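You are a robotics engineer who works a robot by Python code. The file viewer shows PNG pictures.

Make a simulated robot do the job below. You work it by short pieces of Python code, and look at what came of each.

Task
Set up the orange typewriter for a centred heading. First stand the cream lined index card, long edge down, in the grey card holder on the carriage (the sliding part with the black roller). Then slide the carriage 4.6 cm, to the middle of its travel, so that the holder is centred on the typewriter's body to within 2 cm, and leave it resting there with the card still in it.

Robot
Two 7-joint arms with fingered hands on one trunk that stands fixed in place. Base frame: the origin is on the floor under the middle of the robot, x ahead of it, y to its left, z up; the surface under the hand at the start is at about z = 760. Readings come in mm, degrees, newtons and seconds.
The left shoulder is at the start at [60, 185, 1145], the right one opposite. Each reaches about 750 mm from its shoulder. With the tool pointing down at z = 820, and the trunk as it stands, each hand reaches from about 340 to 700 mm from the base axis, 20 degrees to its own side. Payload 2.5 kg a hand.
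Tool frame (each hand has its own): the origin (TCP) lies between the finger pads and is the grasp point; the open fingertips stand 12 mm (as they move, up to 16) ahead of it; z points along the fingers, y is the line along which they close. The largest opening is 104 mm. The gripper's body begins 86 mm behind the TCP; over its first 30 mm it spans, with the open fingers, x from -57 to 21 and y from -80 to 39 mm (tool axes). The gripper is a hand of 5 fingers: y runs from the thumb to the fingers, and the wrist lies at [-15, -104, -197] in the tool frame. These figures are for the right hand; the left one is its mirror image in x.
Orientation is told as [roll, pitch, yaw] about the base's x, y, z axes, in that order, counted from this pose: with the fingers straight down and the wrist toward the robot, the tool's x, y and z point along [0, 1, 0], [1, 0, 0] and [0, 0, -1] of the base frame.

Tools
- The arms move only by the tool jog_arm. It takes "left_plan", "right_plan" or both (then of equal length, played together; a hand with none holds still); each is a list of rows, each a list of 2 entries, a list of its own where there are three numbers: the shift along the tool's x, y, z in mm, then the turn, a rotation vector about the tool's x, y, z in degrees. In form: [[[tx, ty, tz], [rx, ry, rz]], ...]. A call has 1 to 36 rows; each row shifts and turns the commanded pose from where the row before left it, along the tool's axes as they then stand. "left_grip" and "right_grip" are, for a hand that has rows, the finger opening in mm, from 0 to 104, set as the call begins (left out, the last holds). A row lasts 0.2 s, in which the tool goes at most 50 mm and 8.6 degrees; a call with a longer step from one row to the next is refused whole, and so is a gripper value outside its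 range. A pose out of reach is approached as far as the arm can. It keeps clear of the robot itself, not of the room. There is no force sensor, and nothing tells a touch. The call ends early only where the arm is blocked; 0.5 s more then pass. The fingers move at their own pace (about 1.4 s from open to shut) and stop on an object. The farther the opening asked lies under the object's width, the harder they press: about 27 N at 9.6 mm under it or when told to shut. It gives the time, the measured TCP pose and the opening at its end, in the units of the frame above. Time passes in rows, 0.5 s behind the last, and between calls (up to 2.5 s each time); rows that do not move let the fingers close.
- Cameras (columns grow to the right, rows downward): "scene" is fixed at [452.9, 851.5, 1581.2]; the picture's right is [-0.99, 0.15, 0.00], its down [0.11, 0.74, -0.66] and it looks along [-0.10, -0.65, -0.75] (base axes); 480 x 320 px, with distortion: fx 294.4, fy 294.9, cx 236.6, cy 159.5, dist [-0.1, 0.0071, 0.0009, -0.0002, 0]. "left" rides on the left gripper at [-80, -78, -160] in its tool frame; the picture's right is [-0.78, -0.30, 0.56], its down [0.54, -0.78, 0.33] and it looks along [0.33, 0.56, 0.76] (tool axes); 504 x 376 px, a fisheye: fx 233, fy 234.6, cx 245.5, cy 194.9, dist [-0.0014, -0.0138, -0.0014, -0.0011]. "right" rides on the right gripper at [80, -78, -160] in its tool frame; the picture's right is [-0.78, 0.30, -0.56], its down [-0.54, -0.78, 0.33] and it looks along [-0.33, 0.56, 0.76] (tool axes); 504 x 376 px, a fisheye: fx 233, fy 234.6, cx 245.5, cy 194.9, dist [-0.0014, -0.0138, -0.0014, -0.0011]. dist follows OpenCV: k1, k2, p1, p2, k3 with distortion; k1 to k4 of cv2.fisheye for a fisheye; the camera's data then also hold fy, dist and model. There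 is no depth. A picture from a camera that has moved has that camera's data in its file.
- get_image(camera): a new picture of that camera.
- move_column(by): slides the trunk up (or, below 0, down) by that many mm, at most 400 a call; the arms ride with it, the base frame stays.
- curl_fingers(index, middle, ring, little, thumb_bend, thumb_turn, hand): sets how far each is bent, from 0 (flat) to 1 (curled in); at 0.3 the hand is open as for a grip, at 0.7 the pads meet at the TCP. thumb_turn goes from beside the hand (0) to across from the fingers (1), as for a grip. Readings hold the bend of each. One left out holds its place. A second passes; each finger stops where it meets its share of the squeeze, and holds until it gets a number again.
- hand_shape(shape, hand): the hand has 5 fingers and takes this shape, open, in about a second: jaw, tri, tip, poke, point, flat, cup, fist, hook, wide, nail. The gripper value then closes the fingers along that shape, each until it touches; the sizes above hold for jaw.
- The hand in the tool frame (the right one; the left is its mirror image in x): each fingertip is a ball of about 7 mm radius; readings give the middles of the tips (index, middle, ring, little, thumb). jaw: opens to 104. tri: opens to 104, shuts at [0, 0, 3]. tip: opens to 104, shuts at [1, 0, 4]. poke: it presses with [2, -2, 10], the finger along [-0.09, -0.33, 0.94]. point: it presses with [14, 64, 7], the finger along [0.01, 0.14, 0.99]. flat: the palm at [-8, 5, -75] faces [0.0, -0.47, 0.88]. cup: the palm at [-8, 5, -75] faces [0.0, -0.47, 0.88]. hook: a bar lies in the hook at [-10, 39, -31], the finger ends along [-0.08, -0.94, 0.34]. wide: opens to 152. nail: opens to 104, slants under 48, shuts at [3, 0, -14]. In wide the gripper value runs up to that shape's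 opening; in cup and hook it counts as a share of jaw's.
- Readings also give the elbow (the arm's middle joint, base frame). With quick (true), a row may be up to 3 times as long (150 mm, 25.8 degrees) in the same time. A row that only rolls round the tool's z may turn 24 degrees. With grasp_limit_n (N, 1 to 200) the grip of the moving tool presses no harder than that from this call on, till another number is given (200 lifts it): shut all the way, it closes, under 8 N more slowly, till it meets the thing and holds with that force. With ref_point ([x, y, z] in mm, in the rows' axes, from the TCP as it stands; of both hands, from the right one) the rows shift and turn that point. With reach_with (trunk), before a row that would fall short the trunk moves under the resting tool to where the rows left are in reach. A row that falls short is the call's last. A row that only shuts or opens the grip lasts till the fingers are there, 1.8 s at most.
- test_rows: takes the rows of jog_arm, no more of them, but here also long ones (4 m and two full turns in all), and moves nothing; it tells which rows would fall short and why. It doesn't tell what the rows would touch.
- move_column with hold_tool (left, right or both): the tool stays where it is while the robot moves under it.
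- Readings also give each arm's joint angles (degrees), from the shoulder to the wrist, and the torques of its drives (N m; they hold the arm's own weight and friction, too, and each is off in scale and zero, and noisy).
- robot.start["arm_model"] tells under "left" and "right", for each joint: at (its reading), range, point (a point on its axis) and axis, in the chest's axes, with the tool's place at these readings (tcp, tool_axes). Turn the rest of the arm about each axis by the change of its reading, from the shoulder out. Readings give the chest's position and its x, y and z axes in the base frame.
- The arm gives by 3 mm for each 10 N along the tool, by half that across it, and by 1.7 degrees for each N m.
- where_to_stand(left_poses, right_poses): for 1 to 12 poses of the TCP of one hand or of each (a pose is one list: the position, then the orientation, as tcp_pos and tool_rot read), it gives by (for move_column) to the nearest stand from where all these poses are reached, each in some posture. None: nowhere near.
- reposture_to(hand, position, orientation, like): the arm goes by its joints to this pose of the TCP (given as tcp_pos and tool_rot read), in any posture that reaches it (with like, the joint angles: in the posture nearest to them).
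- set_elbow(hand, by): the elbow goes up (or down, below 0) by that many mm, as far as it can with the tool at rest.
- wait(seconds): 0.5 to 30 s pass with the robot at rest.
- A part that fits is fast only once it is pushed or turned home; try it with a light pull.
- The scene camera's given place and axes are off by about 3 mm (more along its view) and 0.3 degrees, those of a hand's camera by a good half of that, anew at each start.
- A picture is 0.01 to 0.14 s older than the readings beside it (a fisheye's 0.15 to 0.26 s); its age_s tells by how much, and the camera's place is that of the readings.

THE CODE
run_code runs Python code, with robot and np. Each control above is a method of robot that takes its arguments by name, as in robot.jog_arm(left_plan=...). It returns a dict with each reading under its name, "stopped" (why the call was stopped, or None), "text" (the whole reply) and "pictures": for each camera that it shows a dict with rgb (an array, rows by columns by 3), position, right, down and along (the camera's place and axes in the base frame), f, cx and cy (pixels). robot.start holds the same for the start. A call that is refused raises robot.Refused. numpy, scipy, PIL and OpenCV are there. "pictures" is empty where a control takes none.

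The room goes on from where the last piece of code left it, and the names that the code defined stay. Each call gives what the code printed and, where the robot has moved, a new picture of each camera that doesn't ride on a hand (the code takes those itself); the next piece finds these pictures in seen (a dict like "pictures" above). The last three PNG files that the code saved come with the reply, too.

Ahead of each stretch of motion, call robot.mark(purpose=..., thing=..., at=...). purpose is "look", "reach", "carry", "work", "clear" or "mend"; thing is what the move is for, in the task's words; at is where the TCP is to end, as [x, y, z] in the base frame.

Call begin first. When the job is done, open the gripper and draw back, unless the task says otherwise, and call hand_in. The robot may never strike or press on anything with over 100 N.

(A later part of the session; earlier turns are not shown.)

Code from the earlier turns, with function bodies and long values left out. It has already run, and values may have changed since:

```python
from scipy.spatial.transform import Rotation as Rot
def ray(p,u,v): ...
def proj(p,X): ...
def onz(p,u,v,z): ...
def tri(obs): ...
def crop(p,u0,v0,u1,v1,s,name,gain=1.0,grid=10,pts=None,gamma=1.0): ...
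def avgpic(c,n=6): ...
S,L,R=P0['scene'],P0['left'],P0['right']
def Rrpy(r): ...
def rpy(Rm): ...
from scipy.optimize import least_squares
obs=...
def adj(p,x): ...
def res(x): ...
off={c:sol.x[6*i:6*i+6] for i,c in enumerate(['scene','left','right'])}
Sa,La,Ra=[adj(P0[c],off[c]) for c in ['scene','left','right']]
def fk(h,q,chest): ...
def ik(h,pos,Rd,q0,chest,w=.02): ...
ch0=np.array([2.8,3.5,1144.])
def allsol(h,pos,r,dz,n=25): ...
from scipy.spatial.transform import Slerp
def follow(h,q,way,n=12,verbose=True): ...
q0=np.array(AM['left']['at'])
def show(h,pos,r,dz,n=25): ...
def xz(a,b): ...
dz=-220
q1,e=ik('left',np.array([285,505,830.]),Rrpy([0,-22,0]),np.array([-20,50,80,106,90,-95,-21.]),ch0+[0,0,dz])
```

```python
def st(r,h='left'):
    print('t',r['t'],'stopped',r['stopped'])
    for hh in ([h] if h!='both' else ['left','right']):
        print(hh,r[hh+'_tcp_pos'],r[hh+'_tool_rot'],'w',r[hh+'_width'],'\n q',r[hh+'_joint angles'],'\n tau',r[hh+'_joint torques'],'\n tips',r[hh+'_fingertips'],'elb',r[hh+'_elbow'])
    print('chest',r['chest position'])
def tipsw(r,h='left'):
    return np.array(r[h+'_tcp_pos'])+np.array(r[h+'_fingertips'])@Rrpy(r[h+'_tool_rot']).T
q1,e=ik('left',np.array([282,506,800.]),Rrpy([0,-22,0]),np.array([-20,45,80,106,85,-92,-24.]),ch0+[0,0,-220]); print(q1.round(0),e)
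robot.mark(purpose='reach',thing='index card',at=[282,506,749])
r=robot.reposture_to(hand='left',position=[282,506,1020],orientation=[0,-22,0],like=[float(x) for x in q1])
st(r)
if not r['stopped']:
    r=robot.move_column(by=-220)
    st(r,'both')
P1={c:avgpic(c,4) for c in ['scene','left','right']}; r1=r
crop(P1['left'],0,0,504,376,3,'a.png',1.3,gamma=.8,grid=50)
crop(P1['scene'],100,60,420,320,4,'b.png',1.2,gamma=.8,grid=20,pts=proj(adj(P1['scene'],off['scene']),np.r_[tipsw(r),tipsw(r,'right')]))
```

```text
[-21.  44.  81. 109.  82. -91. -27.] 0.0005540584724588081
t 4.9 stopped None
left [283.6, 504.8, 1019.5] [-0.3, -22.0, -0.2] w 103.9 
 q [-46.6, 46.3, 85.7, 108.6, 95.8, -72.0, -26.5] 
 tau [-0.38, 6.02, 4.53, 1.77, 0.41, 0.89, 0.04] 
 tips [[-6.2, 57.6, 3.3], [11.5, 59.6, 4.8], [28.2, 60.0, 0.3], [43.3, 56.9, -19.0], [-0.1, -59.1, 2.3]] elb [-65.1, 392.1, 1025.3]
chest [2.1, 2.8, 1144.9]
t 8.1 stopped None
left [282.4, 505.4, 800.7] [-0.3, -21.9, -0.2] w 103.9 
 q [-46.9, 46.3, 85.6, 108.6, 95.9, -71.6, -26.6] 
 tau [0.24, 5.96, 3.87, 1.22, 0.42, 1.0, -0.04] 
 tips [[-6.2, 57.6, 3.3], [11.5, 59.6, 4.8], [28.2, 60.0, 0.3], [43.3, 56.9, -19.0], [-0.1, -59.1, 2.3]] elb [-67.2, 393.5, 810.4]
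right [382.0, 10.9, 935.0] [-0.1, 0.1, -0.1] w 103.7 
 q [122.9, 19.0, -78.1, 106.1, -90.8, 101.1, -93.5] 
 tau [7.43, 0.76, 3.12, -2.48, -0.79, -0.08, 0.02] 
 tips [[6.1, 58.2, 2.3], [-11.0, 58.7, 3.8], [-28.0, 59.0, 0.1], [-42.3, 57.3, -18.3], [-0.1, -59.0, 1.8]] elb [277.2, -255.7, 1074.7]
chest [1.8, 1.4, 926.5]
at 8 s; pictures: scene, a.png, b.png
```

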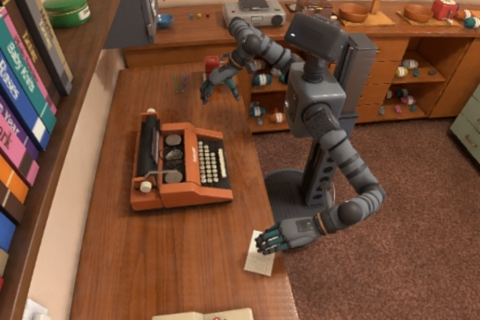

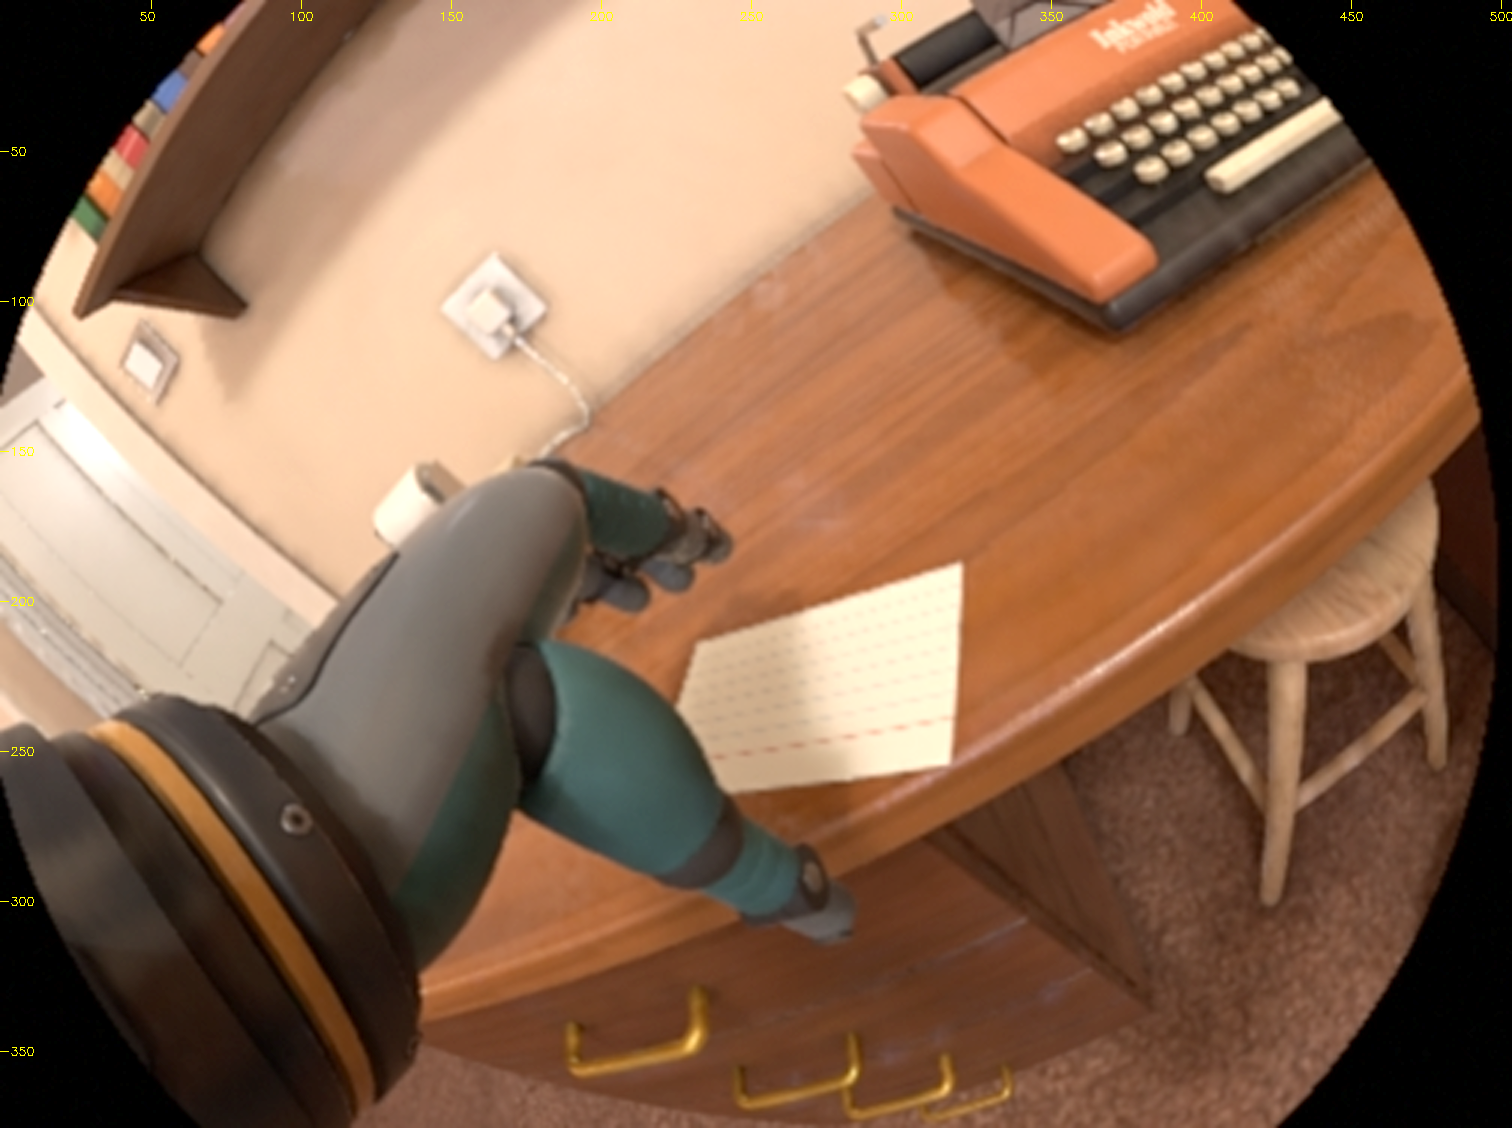

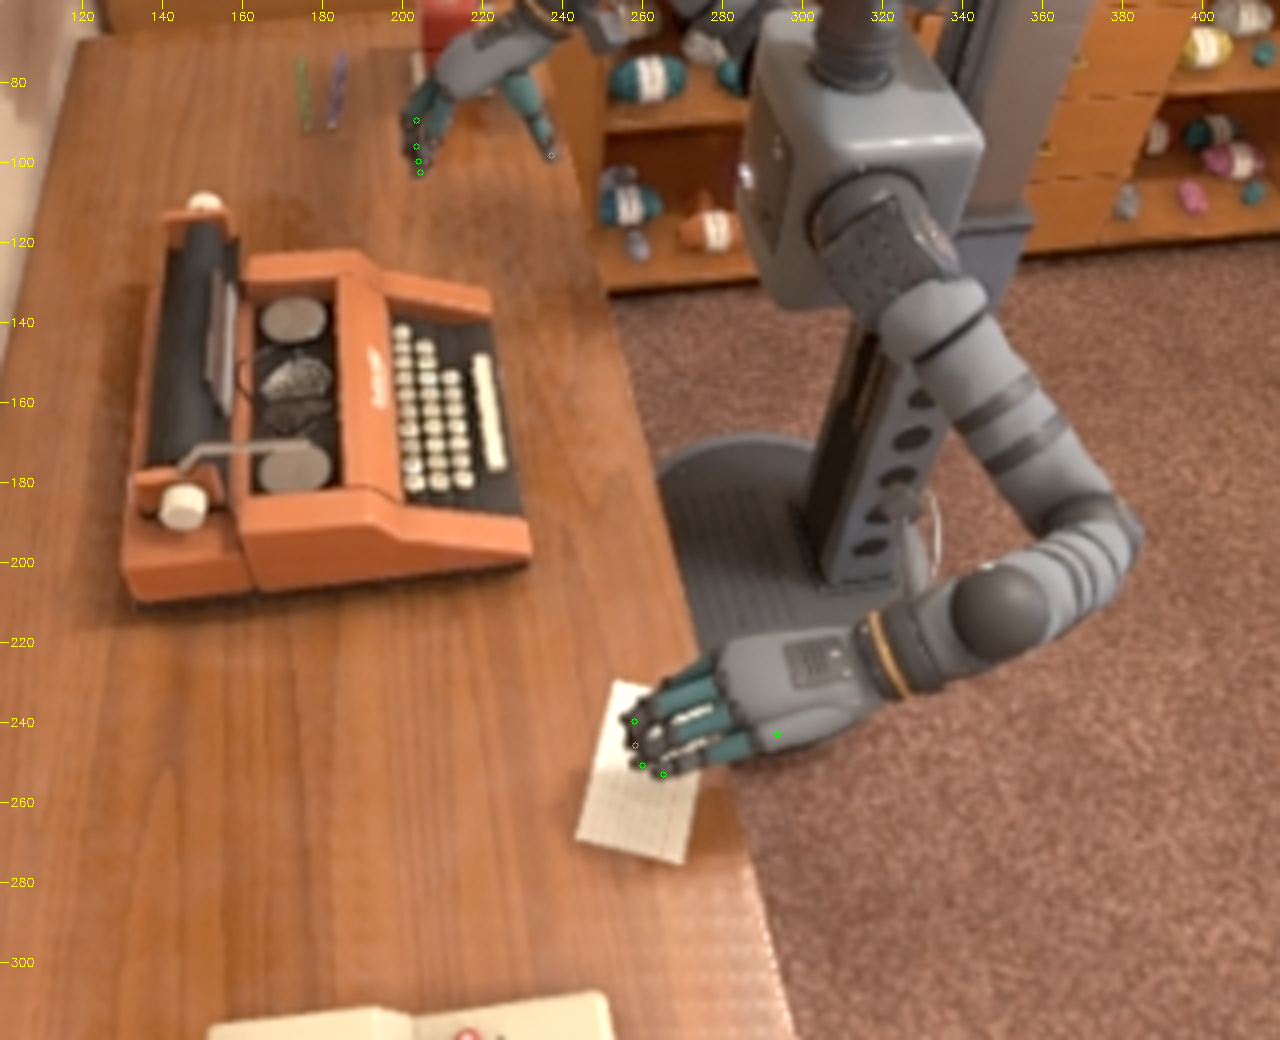

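```python
crop(P1['left'],210,170,340,300,9,'a.png',1.0,gamma=1)
crop(P1['left'],275,0,445,115,8,'b.png',1.1,gamma=.9)
crop(P1['right'],0,0,504,376,3,'c.png',1.6,gamma=.8,grid=50)
```

```text
at 8 s; pictures: a.png, b.png, c.png
```

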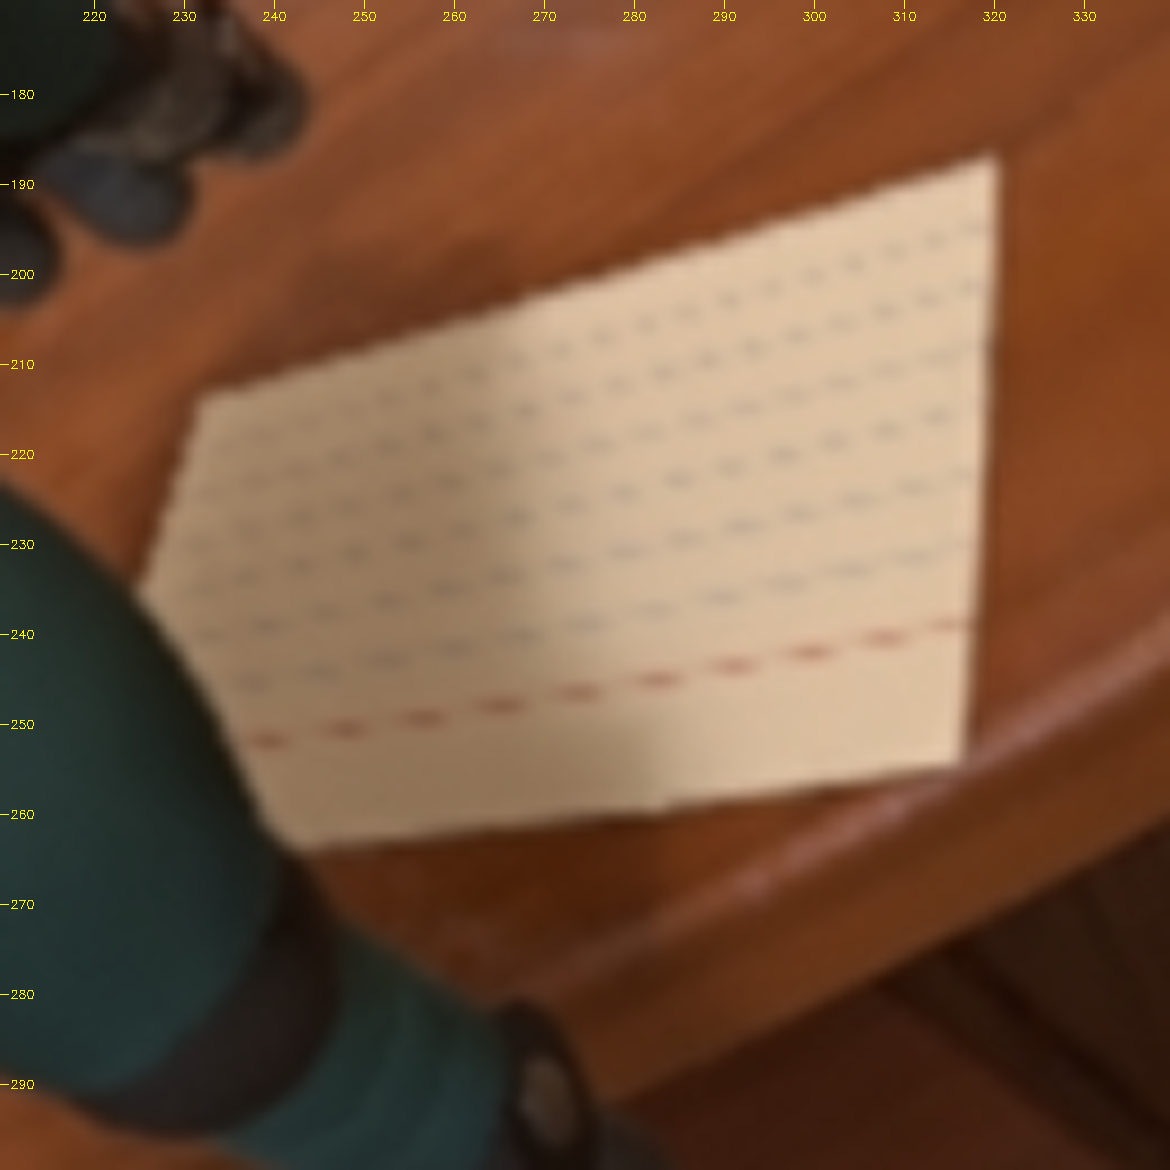

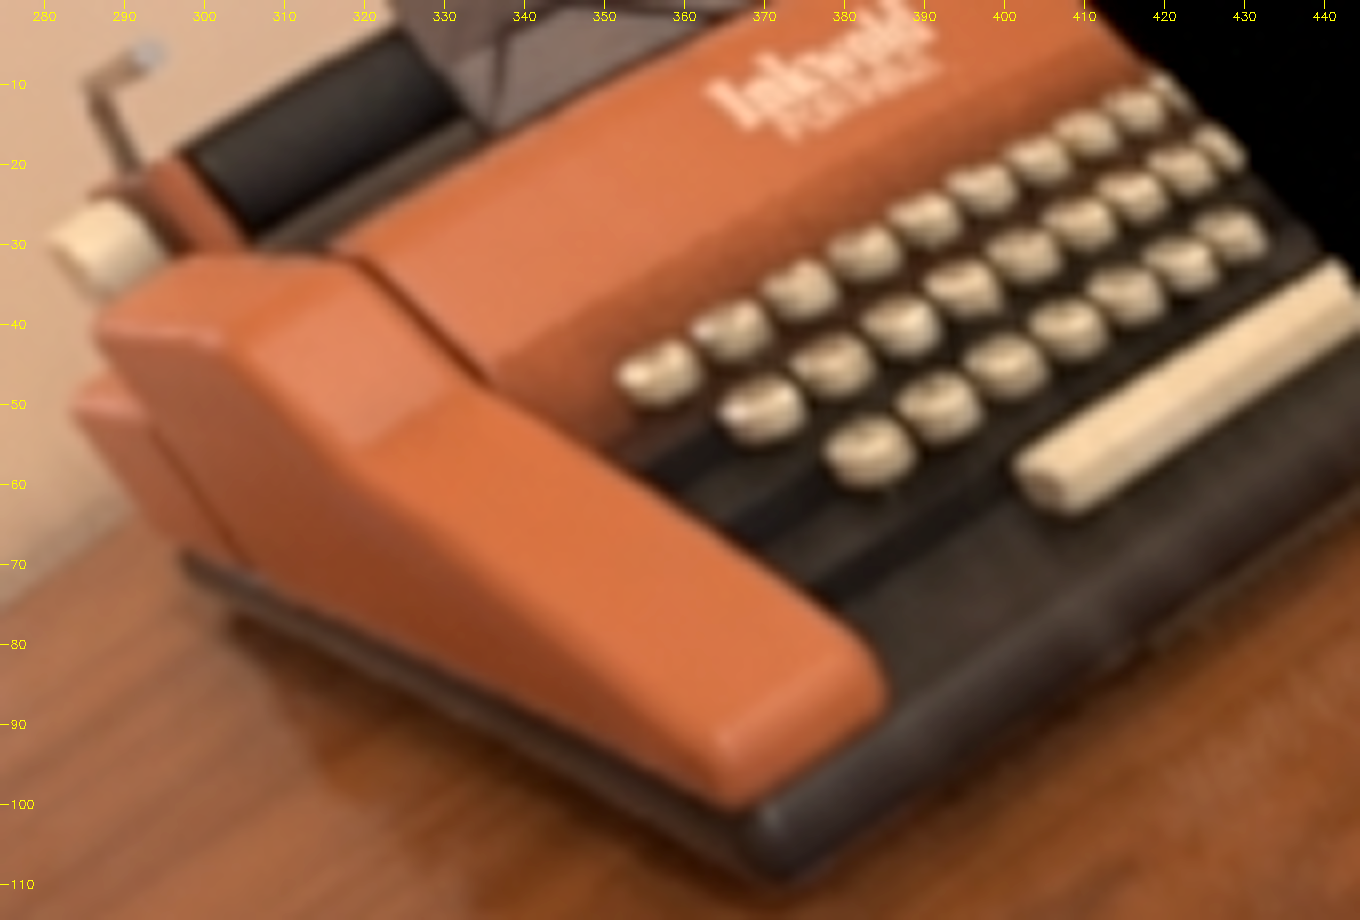

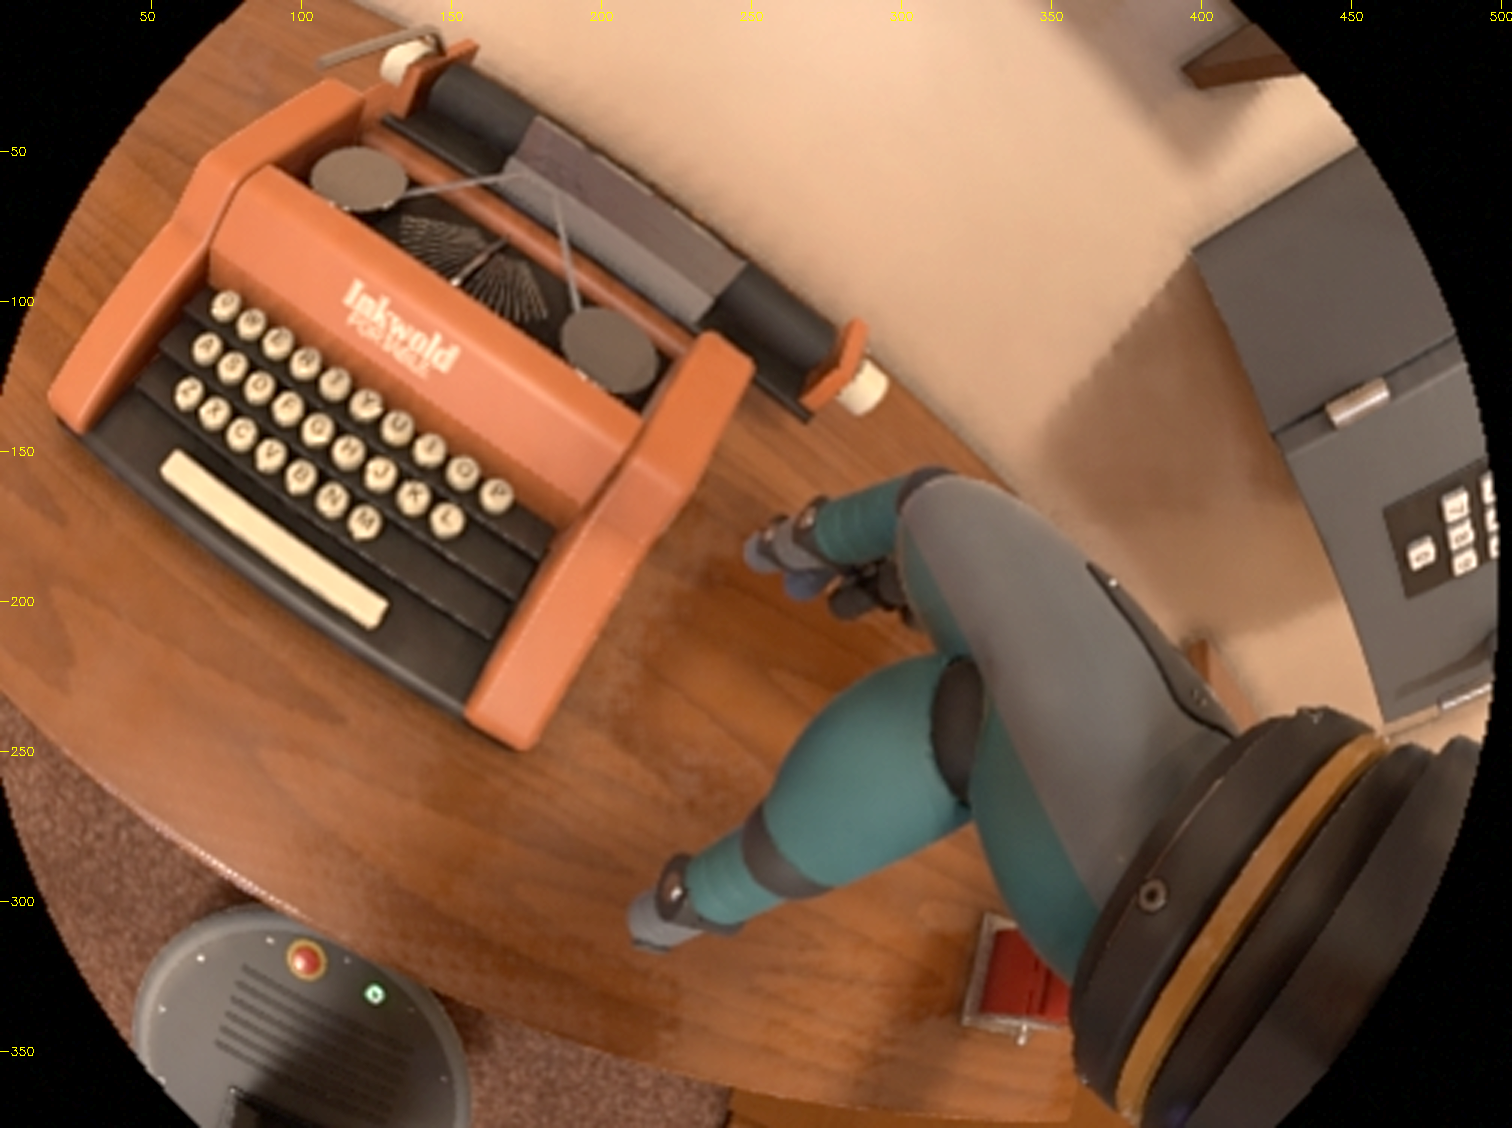

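```python
views={'S':('scene',S),'L':('left',L),'R':('right',R),'L1':('left',P1['left']),'R1':('right',P1['right'])}
obs['cFR']['L1']=(320.7,186.2); obs['cNR']['L1']=(316.7,254.5); obs['cFL']['L1']=(231.9,213.7)
obs['kQ']['R1']=(75.0,101.0); obs['kP']['R1']=(165.2,164.5); obs['kZ']['R1']=(62.8,130.7); obs['kM']['R1']=(121.4,173.2)
obs['spoolL']['R1']=(119.5,59.3); obs['spoolR']['R1']=(202.7,116.3)
for k in ['knobL','knobR']: obs.pop(k,None)
def bundle():
    names=list(obs); vn=list(views); ci={'scene':0,'left':1,'right':2}
    X0=np.array([tri([(views[c][1],*uv) for c,uv in obs[n].items()])[0] for n in names])
    nv=len(vn)
    def cs(x): return {v:adj(views[v][1],x[6*ci[views[v][0]]:6*ci[views[v][0]]+6]+x[18+6*i:24+6*i]) for i,v in enumerate(vn)}
    def res(x):
        C=cs(x); X=x[18+6*nv:].reshape(-1,3); r=[]
        for n,Xi in zip(names,X):
            for c,uv in obs[n].items(): r+=list((proj(C[c],Xi)[0]-uv)/(.25 if n[0]=='k' else .35))
        r+=list(x[:6]/[2.5,2.5,4,.25,.25,.25])+list(x[6:12]/[1.7,1.7,2.3,.2,.2,.2])+list(x[12:18]/[1.7,1.7,2.3,.2,.2,.2])
        r+=list(x[18:18+6*nv]/np.tile([.4,.4,.4,.07,.07,.07],nv))
        D=dict(zip(names,X))
        for a,b in [('cFR','cNR'),('cNR','cNL'),('cNL','cFL'),('spoolL','spoolR'),('kQ','kP'),('kZ','kM')]: r.append((D[a][2]-D[b][2])/.2)
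        return np.array(r)
    s=least_squares(res,np.r_[np.zeros(18+6*nv),X0.ravel()])
    sd=np.sqrt(np.diag(np.linalg.inv(s.jac.T@s.jac)))
    print(s.cost,s.x[:18].reshape(3,6).round(2))
    D=dict(zip(names,s.x[18+6*nv:].reshape(-1,3)))
    for n,e in zip(names,sd[18+6*nv:].reshape(-1,3)): print(n,D[n].round(1),e.round(1))
    return {c:s.x[6*i:6*i+6] for c,i in ci.items()},cs(s.x),D
off,C,D=bundle()
print([round(np.linalg.norm(D[a]-D[b]),1) for a,b in [('cFR','cNR'),('cNR','cNL'),('cNL','cFL'),('cFL','cFR')]])
zc=D['cFR'][2]
print('edge hi',[onz(C['L1'],u,v,zc-1).round(1) for u,v in [(293,267.5),(322,252)]], 'edge low',[onz(C['L1'],u,v,zc-30).round(1) for u,v in [(280,291),(338,261)]])
print('edge R1',[onz(C['R1'],u,v,zc-2).round(1) for u,v in [(0,231),(60,279),(120,316),(240,361)]])

cmd={'left':(np.array([282,506,800.]),Rrpy([0,-22,0])),'right':(np.array([382,10.7,934.8]),Rrpy([0,0.1,-0.1]))}
def mkrows(start,poses):
    p,Rm=start; rows=[]
    for p2,R2 in poses:
        rows.append([[float(x) for x in Rm.T@(np.array(p2)-p)],[float(x) for x in np.degrees(Rot.from_matrix(Rm.T@R2).as_rotvec())]]); p,Rm=np.array(p2,float),R2
    return rows
def Rpinch(yaw): return Rot.from_euler('z',yaw,degrees=True).as_matrix()@np.array([[0,0,1],[-1,0,0],[0,-1,0.]])
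def rotpath(Ra,Rb,sign):
    rv=Rot.from_matrix(Ra.T@Rb).as_rotvec(); ang=np.linalg.norm(rv); ax=rv/ang
    if np.sign(ax[2])!=sign and ang>2: ax=-ax; ang=2*np.pi-ang
    return (lambda s: Ra@Rot.from_rotvec(ax*ang*s).as_matrix()),np.degrees(ang),ax
Rd=Rrpy([0,-22,0])
for yaw in [-22,-10]:
  for sg in [1,-1]:
    f,ang,ax=rotpath(Rd,Rpinch(yaw),sg); g,ang2,ax2=rotpath(Rpinch(yaw),Rrpy([0,0,0]),-sg)
    poses=[([282,506,749],Rd),([233,506,749],Rd),([215,506,790],Rd)]+[([200,500,790],f(s)) for s in [.25,.5,.75]]+[([210,495,765],f(1)),([240,483,761],f(1)),([250,470,860],f(1))]+[(np.array([250,470,860])*(1-s)+s*np.array([620,162,980]),g(s)) for s in [.25,.5,.75,1]]+[([620,162,915],g(1))]
    print(yaw,sg,round(ang),ax.round(2),round(ang2),robot.test_rows(left_plan=mkrows(cmd['left'],poses))['text'])
```

```text
7.877224690595113 [[ 0.87  1.71  1.15 -0.3   0.03 -0.27]
 [ 0.93  0.36 -0.48  0.08 -0.01  0.17]
 [ 1.07 -1.12 -1.8   0.03  0.02  0.13]]
kQ [472.7 269.2 816.9] [1.7 1.4 1.8]
kP [472.7  97.7 816.9] [1.7 1.5 1.8]
kA [452.9 263.5 807.8] [1.7 1.4 2. ]
kL [453.  110.7 807.5] [1.7 1.6 2.2]
kZ [432.8 256.8 798.8] [1.6 1.4 1.9]
kM [433.1 142.9 798.8] [1.6 1.5 1.9]
spoolL [565.3 263.2 842.7] [1.8 1.5 1.8]
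spoolR [565.2  93.3 842.7] [1.9 1.6 1.8]
cFR [336.5 434.9 759.7] [1.6 1.4 1.6]
cNR [264.6 465.1 759.7] [1.5 1.4 1.6]
cNL [314.4 584.5 759.7] [1.8 1.7 1.6]
cFL [387.3 554.7 759.7] [1.8 1.6 1.6]
[np.float64(77.9), np.float64(129.3), np.float64(78.8), np.float64(130.1)]
edge hi [array([265.2, 489.5, 758.7]), array([264.9, 460.2, 758.7])] edge low [array([266.8, 521.2, 729.7]), array([267. , 455.3, 729.7])]
edge R1 [array([263.3, 269.1, 757.7]), array([268.2, 149.1, 757.7]), array([267. ,  52.6, 757.7]), array([ 264. , -154.7,  757.7])]
-22 1 192 [-0.16  0.55  0.82] 196 left hand would fall short: row 6, 7, 8, 9, 10, 13, 14 (row 6: joint 6, 7 at its end (1 is at the shoulder); short by 0.0 mm and 12.0 degrees; another posture of the arm reaches the last pose; with reach_with the robot looks for a place from which the rows are in reach)
left fingertips at the last pose, as now bent (base frame): [[678.0, 156.0, 912.0], [679.0, 173.0, 911.0], [680.0, 190.0, 915.0], [677.0, 205.0, 934.0], [561.0, 162.0, 913.0]]
-22 -1 168 [ 0.16 -0.55 -0.82] 164 left hand would fall short: row 13, 14 (row 13: joint 2 at its end (1 is at the shoulder); short by 57.0 mm and 18.0 degrees; another posture of the arm reaches the last pose; with reach_with the robot looks for a place from which the rows are in reach)
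left fingertips at the last pose, as now bent (base frame): [[678.0, 156.0, 912.0], [679.0, 173.0, 911.0], [680.0, 190.0, 915.0], [677.0, 205.0, 934.0], [561.0, 162.0, 913.0]]
-10 1 186 [-0.07  0.56  0.83] 187 left hand would fall short: row 6, 7, 8, 9, 10, 13, 14 (row 6: joint 7 at its end (1 is at the shoulder); short by 0.0 mm and 4.0 degrees; another posture of the arm reaches the last pose; with reach_with the robot looks for a place from which the rows are in reach)
left fingertips at the last pose, as now bent (base frame): [[678.0, 156.0, 912.0], [679.0, 173.0, 911.0], [680.0, 190.0, 915.0], [677.0, 205.0, 934.0], [561.0, 162.0, 913.0]]
-10 -1 174 [ 0.07 -0.56 -0.83] 173 left hand would fall short: row 13, 14 (row 13: joint 2 at its end (1 is at the shoulder); short by 50.0 mm and 17.0 degrees; another posture of the arm reaches the last pose; with reach_with the robot looks for a place from which the rows are in reach)
left fingertips at the last pose, as now bent (base frame): [[678.0, 156.0, 912.0], [679.0, 173.0, 911.0], [680.0, 190.0, 915.0], [677.0, 205.0, 934.0], [561.0, 162.0, 913.0]]
at 8 s; pictures: scene
```

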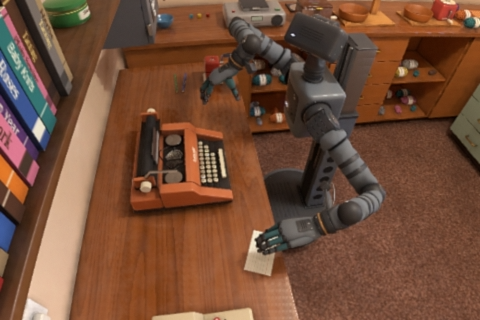

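```python
def ease(s): return s*s*(3-2*s)
def seg(a,b,n,e=ease):
    sl=Slerp([0,1],Rot.from_matrix([a[1],b[1]]))
    return [(np.array(a[0])+(np.array(b[0],float)-np.array(a[0]))*e(s),sl(min(1,e(s))).as_matrix()) for s in np.linspace(0,1,n+1)[1:]]
def go(left=None,right=None,test=False,**kw):
    args=dict(kw)
    if left: args['left_plan']=mkrows(cmd['left'],left)
    if right: args['right_plan']=mkrows(cmd['right'],right)
    if test:
        return robot.test_rows(**{k:v for k,v in args.items() if k.endswith('plan')})['text']
    r=robot.jog_arm(**args)
    if left: cmd['left']=(np.array(left[-1][0],float),left[-1][1])
    if right: cmd['right']=(np.array(right[-1][0],float),right[-1][1])
    if r['stopped']: print('!!!',r['text'])
    return r
robot.mark(purpose='reach',thing='index card',at=[282,508,747.5])
r=go(left=seg(cmd['left'],([282,508,747.5],Rd),7,e=lambda s:1-(1-s)**2.2))
st(r); print(tipsw(r).round(1), r['left_bend'])
P2={c:avgpic(c,3) for c in ['scene','left']}; r2=r
crop(P2['left'],170,120,370,330,6,'a.png',1.2,gamma=.8,grid=20)
```

```text
t 10.0 stopped None
left [281.8, 506.3, 747.9] [-0.2, -22.0, -0.3] w 104.0 
 q [-44.2, 40.6, 77.2, 107.6, 93.9, -66.7, -33.9] 
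 tau [-0.1, 5.72, 3.58, 1.58, 0.36, 0.69, -0.05] 
 tips [[-7.0, 58.9, 2.9], [10.7, 60.5, 3.9], [28.2, 60.0, 0.3], [43.3, 56.9, -19.0], [-0.1, -59.1, 2.3]] elb [-70.8, 375.3, 787.0]
chest [1.6, 1.1, 926.5]
[[337.5 499.  767.3]
 [339.4 516.7 766.9]
 [337.7 534.2 770. ]
 [327.7 549.4 786.7]
 [227.9 506.5 723.6]] [0.3, 0.3, 0.3, 0.3, 0.3, 0.97]
at 10 s; pictures: scene, a.png
```

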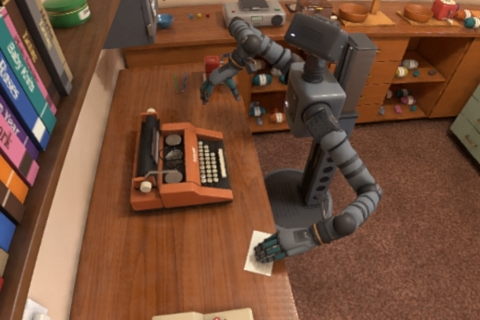

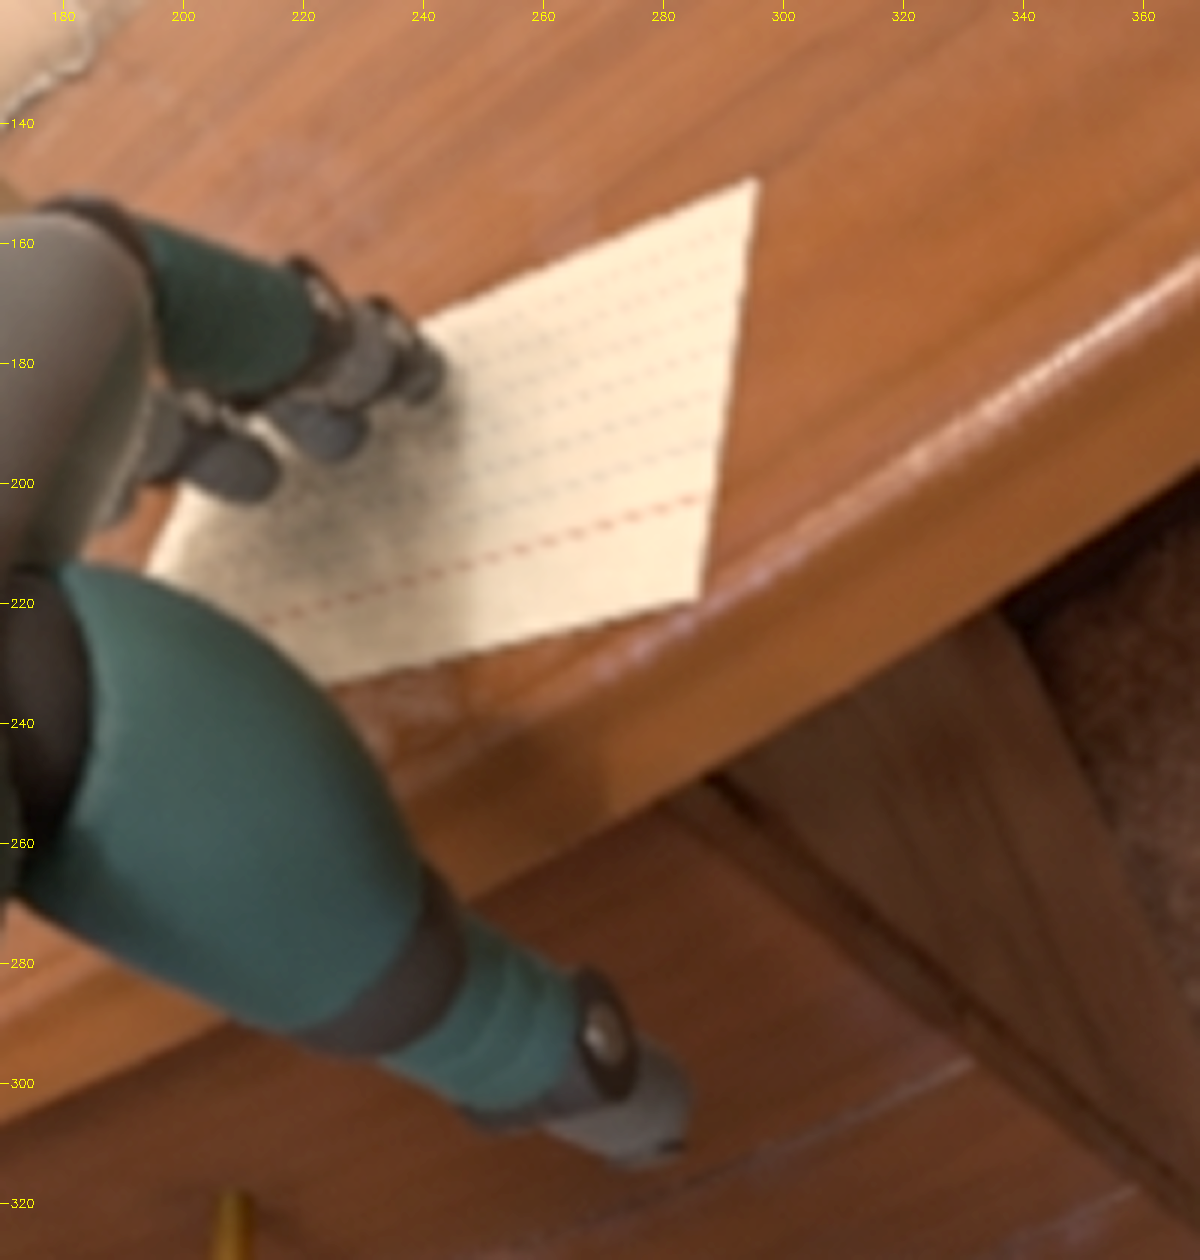

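```python
robot.mark(purpose='work',thing='index card (slide it over the desk edge to pinch it)',at=[235,508,746])
path=[([282,508,746],Rd)]+seg(([282,508,746],Rd),([235,508,746],Rd),8)
r=go(left=path)
st(r); print(tipsw(r).round(1))
P3={c:avgpic(c,3) for c in ['scene','left']}; r3=r
crop(P3['left'],170,130,330,270,8,'a.png',1.0,gamma=.9,grid=10)
crop(P3['scene'],240,210,320,290,12,'b.png',1.0,gamma=.9,grid=10)
```

```text
t 12.3 stopped None
left [237.1, 507.4, 746.7] [-0.2, -22.4, -0.2] w 104.0 
 q [-46.1, 33.9, 84.0, 108.5, 98.2, -72.2, -39.7] 
 tau [-2.65, 4.58, 2.98, 1.42, 0.07, -0.03, -0.03] 
 tips [[-7.0, 58.9, 2.9], [12.7, 59.3, 3.5], [28.2, 60.0, 0.3], [43.3, 56.9, -19.0], [-0.1, -59.1, 2.3]] elb [-91.8, 353.1, 779.7]
chest [1.5, 0.9, 926.5]
[[292.6 500.2 766.5]
 [293.3 519.9 766. ]
 [292.8 535.4 769.2]
 [282.7 550.6 785.8]
 [183.3 507.5 722.1]]
at 12 s; pictures: scene, a.png, b.png
```

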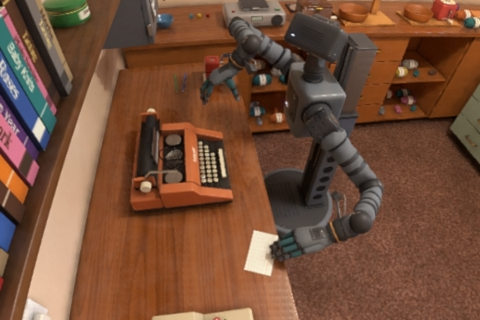

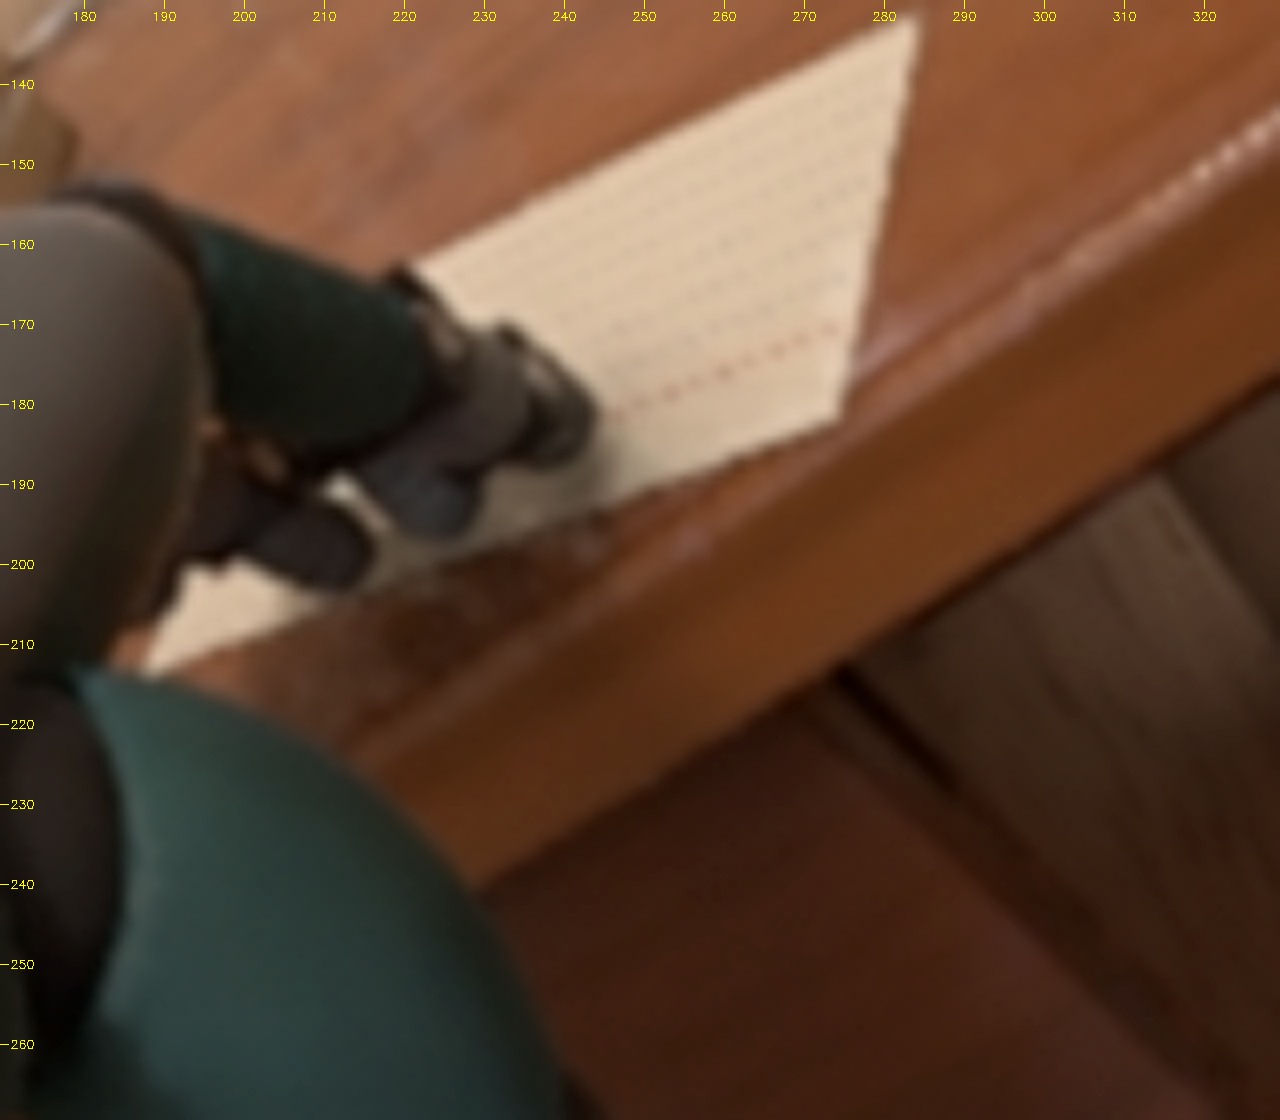

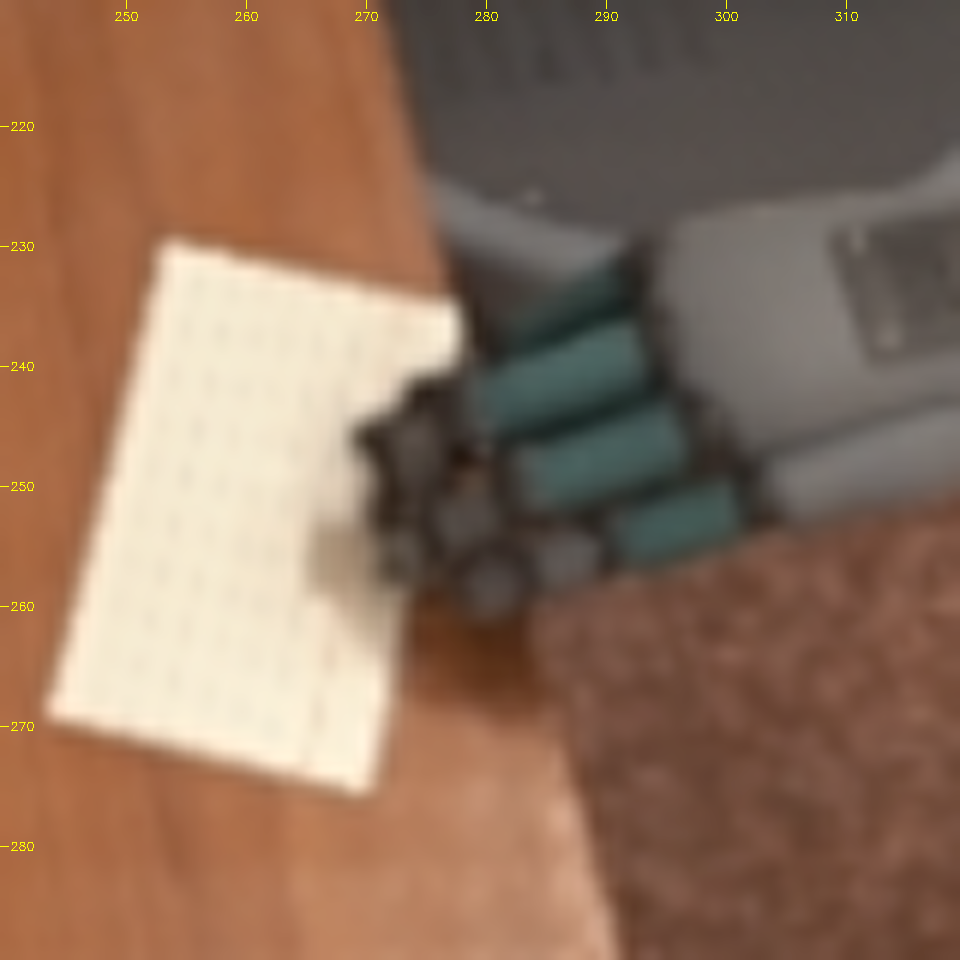

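```python
tipsT=np.array(r1['left_fingertips']); mid=tipsT[:2].mean(0)
def refpose(pt,Rm,ref): return (np.array(pt,float)-Rm@ref,Rm)
Re=Rrpy([3,3,-16])
a=cmd['left'][0]+Rd@mid; b=np.array([378.2,511,765.3]); print(a)
sl=Slerp([0,1],Rot.from_matrix([Rd,Re])); N=12; path=[]
for s in np.linspace(0,1,N+1)[1:]:
    u=ease(np.clip((s-.06)/.8,0,1)); pt=a+(b-a)*u; pt[2]=a[2]+(b[2]-a[2])*s+20*np.sin(np.pi*s)**1.3 if s<1 else b[2]
    path.append(refpose(pt,sl(ease(min(1,s/.62))).as_matrix(),mid))
for p,Rm in path: print(p.round(1),'mid',(p+Rm@mid).round(1),'thumb',(p+Rm@tipsT[4]).round(1))
print((path[-1][0]+tipsT@Re.T).round(1))
print(go(left=path,test=True))
```

```text
[290.85013058 510.65       764.19685176]
[234.8 508.8 750.7] mid [291.1 510.7 767.7] thumb [180.4 509.6 727.6]
[238.  511.  758.6] mid [295.1 510.7 772.5] thumb [182.4 514.  738.5]
[245.4 514.  767.7] mid [303.3 510.7 777.2] thumb [188.7 520.  752. ]
[256.2 517.3 776.7] mid [314.5 510.7 781.2] thumb [198.8 526.6 766. ]
[269.4 520.4 784.2] mid [327.5 510.8 783.8] thumb [211.9 532.8 778.5]
[283.6 522.8 789.2] mid [341.1 510.9 784.7] thumb [226.4 537.6 787.4]
[297.2 524.1 790.7] mid [354.1 510.9 784. ] thumb [240.3 540.3 791.2]
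[308.5 524.3 788.5] mid [365.4 510.9 781.5] thumb [251.7 540.6 789.3]
[316.9 524.3 784.7] mid [373.7 511.  777.8] thumb [260.  540.6 785.5]
[321.1 524.3 780.2] mid [377.9 511.  773.2] thumb [264.2 540.6 781. ]
[321.4 524.3 775.6] mid [378.2 511.  768.7] thumb [264.5 540.6 776.4]
[321.4 524.3 772.3] mid [378.2 511.  765.3] thumb [264.5 540.6 773.1]
[[374.8 502.7 765.6]
 [381.6 519.3 765. ]
 [386.8 534.9 770.3]
 [388.7 549.  790.5]
 [264.5 540.6 773.1]]
every row is in reach
left fingertips at the last pose, as now bent (base frame): [[376.0, 503.0, 766.0], [382.0, 520.0, 766.0], [387.0, 535.0, 770.0], [389.0, 549.0, 790.0], [265.0, 541.0, 773.0]]
at 12 s; pictures: scene
```

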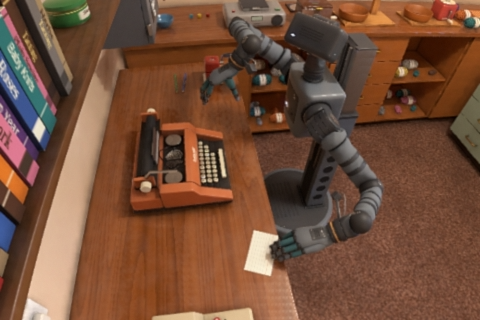

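```python
robot.mark(purpose='mend',thing='index card (fingers slipped; take it by its far edge)',at=[321.4,524.3,771.3])
path[-1]=(path[-1][0]+[0,0,-1],path[-1][1])
r=go(left=path); st(r); print(tipsw(r).round(1))
P4={c:avgpic(c,3) for c in ['left']}
crop(P4['left'],170,130,370,330,6,'a.png',1.0,gamma=.9,grid=10)
robot.mark(purpose='work',thing='index card (slide it over the desk edge to pinch it)',at=[268,524.3,771.3])
r=go(left=seg(cmd['left'],(cmd['left'][0]+[-25,0,0],Re),7,e=lambda s:s)); st(r); print(tipsw(r).round(1))
P5={c:avgpic(c,3) for c in ['scene','left']}
crop(P5['left'],170,130,370,330,6,'b.png',1.0,gamma=.9,grid=10)
crop(P5['scene'],230,210,310,290,12,'c.png',1.0,gamma=.9,grid=10)
```

```text
t 15.1 stopped None
left [322.3, 525.2, 773.8] [3.2, 2.5, -15.9] w 101.9 
 q [-44.4, 72.4, 72.1, 86.9, 93.0, -85.1, -35.7] 
 tau [1.95, 6.5, 2.84, 1.16, 0.08, 0.35, 0.04] 
 tips [[-7.0, 58.9, 2.9], [11.2, 58.5, 3.6], [28.2, 60.0, 0.3], [43.3, 56.9, -19.0], [0.5, -59.8, 2.4]] elb [22.2, 448.4, 873.9]
chest [1.4, 1.3, 924.5]
[[376.9 502.6 767.9]
 [381.5 520.2 768.3]
 [387.7 535.9 772.5]
 [389.4 549.9 792.7]
 [264.9 542.2 774. ]]
t 17.0 stopped None
left [299.2, 524.1, 772.4] [3.3, 2.4, -15.9] w 101.2 
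 q [-43.9, 67.9, 75.6, 90.3, 91.6, -88.9, -36.4] 
 tau [1.17, 5.86, 2.76, 0.6, -0.1, 0.04, -0.08] 
 tips [[-7.0, 58.9, 2.9], [11.2, 58.5, 3.6], [28.2, 60.0, 0.3], [43.3, 56.9, -19.0], [0.1, -58.5, 1.6]] elb [7.3, 440.3, 861.3]
chest [1.7, 1.4, 924.5]
[[353.8 501.5 766.6]
 [358.4 519.1 767. ]
 [364.6 534.8 771.2]
 [366.3 548.8 791.5]
 [243.  540.3 773.3]]
at 17 s; pictures: scene, a.png, b.png, c.png
```

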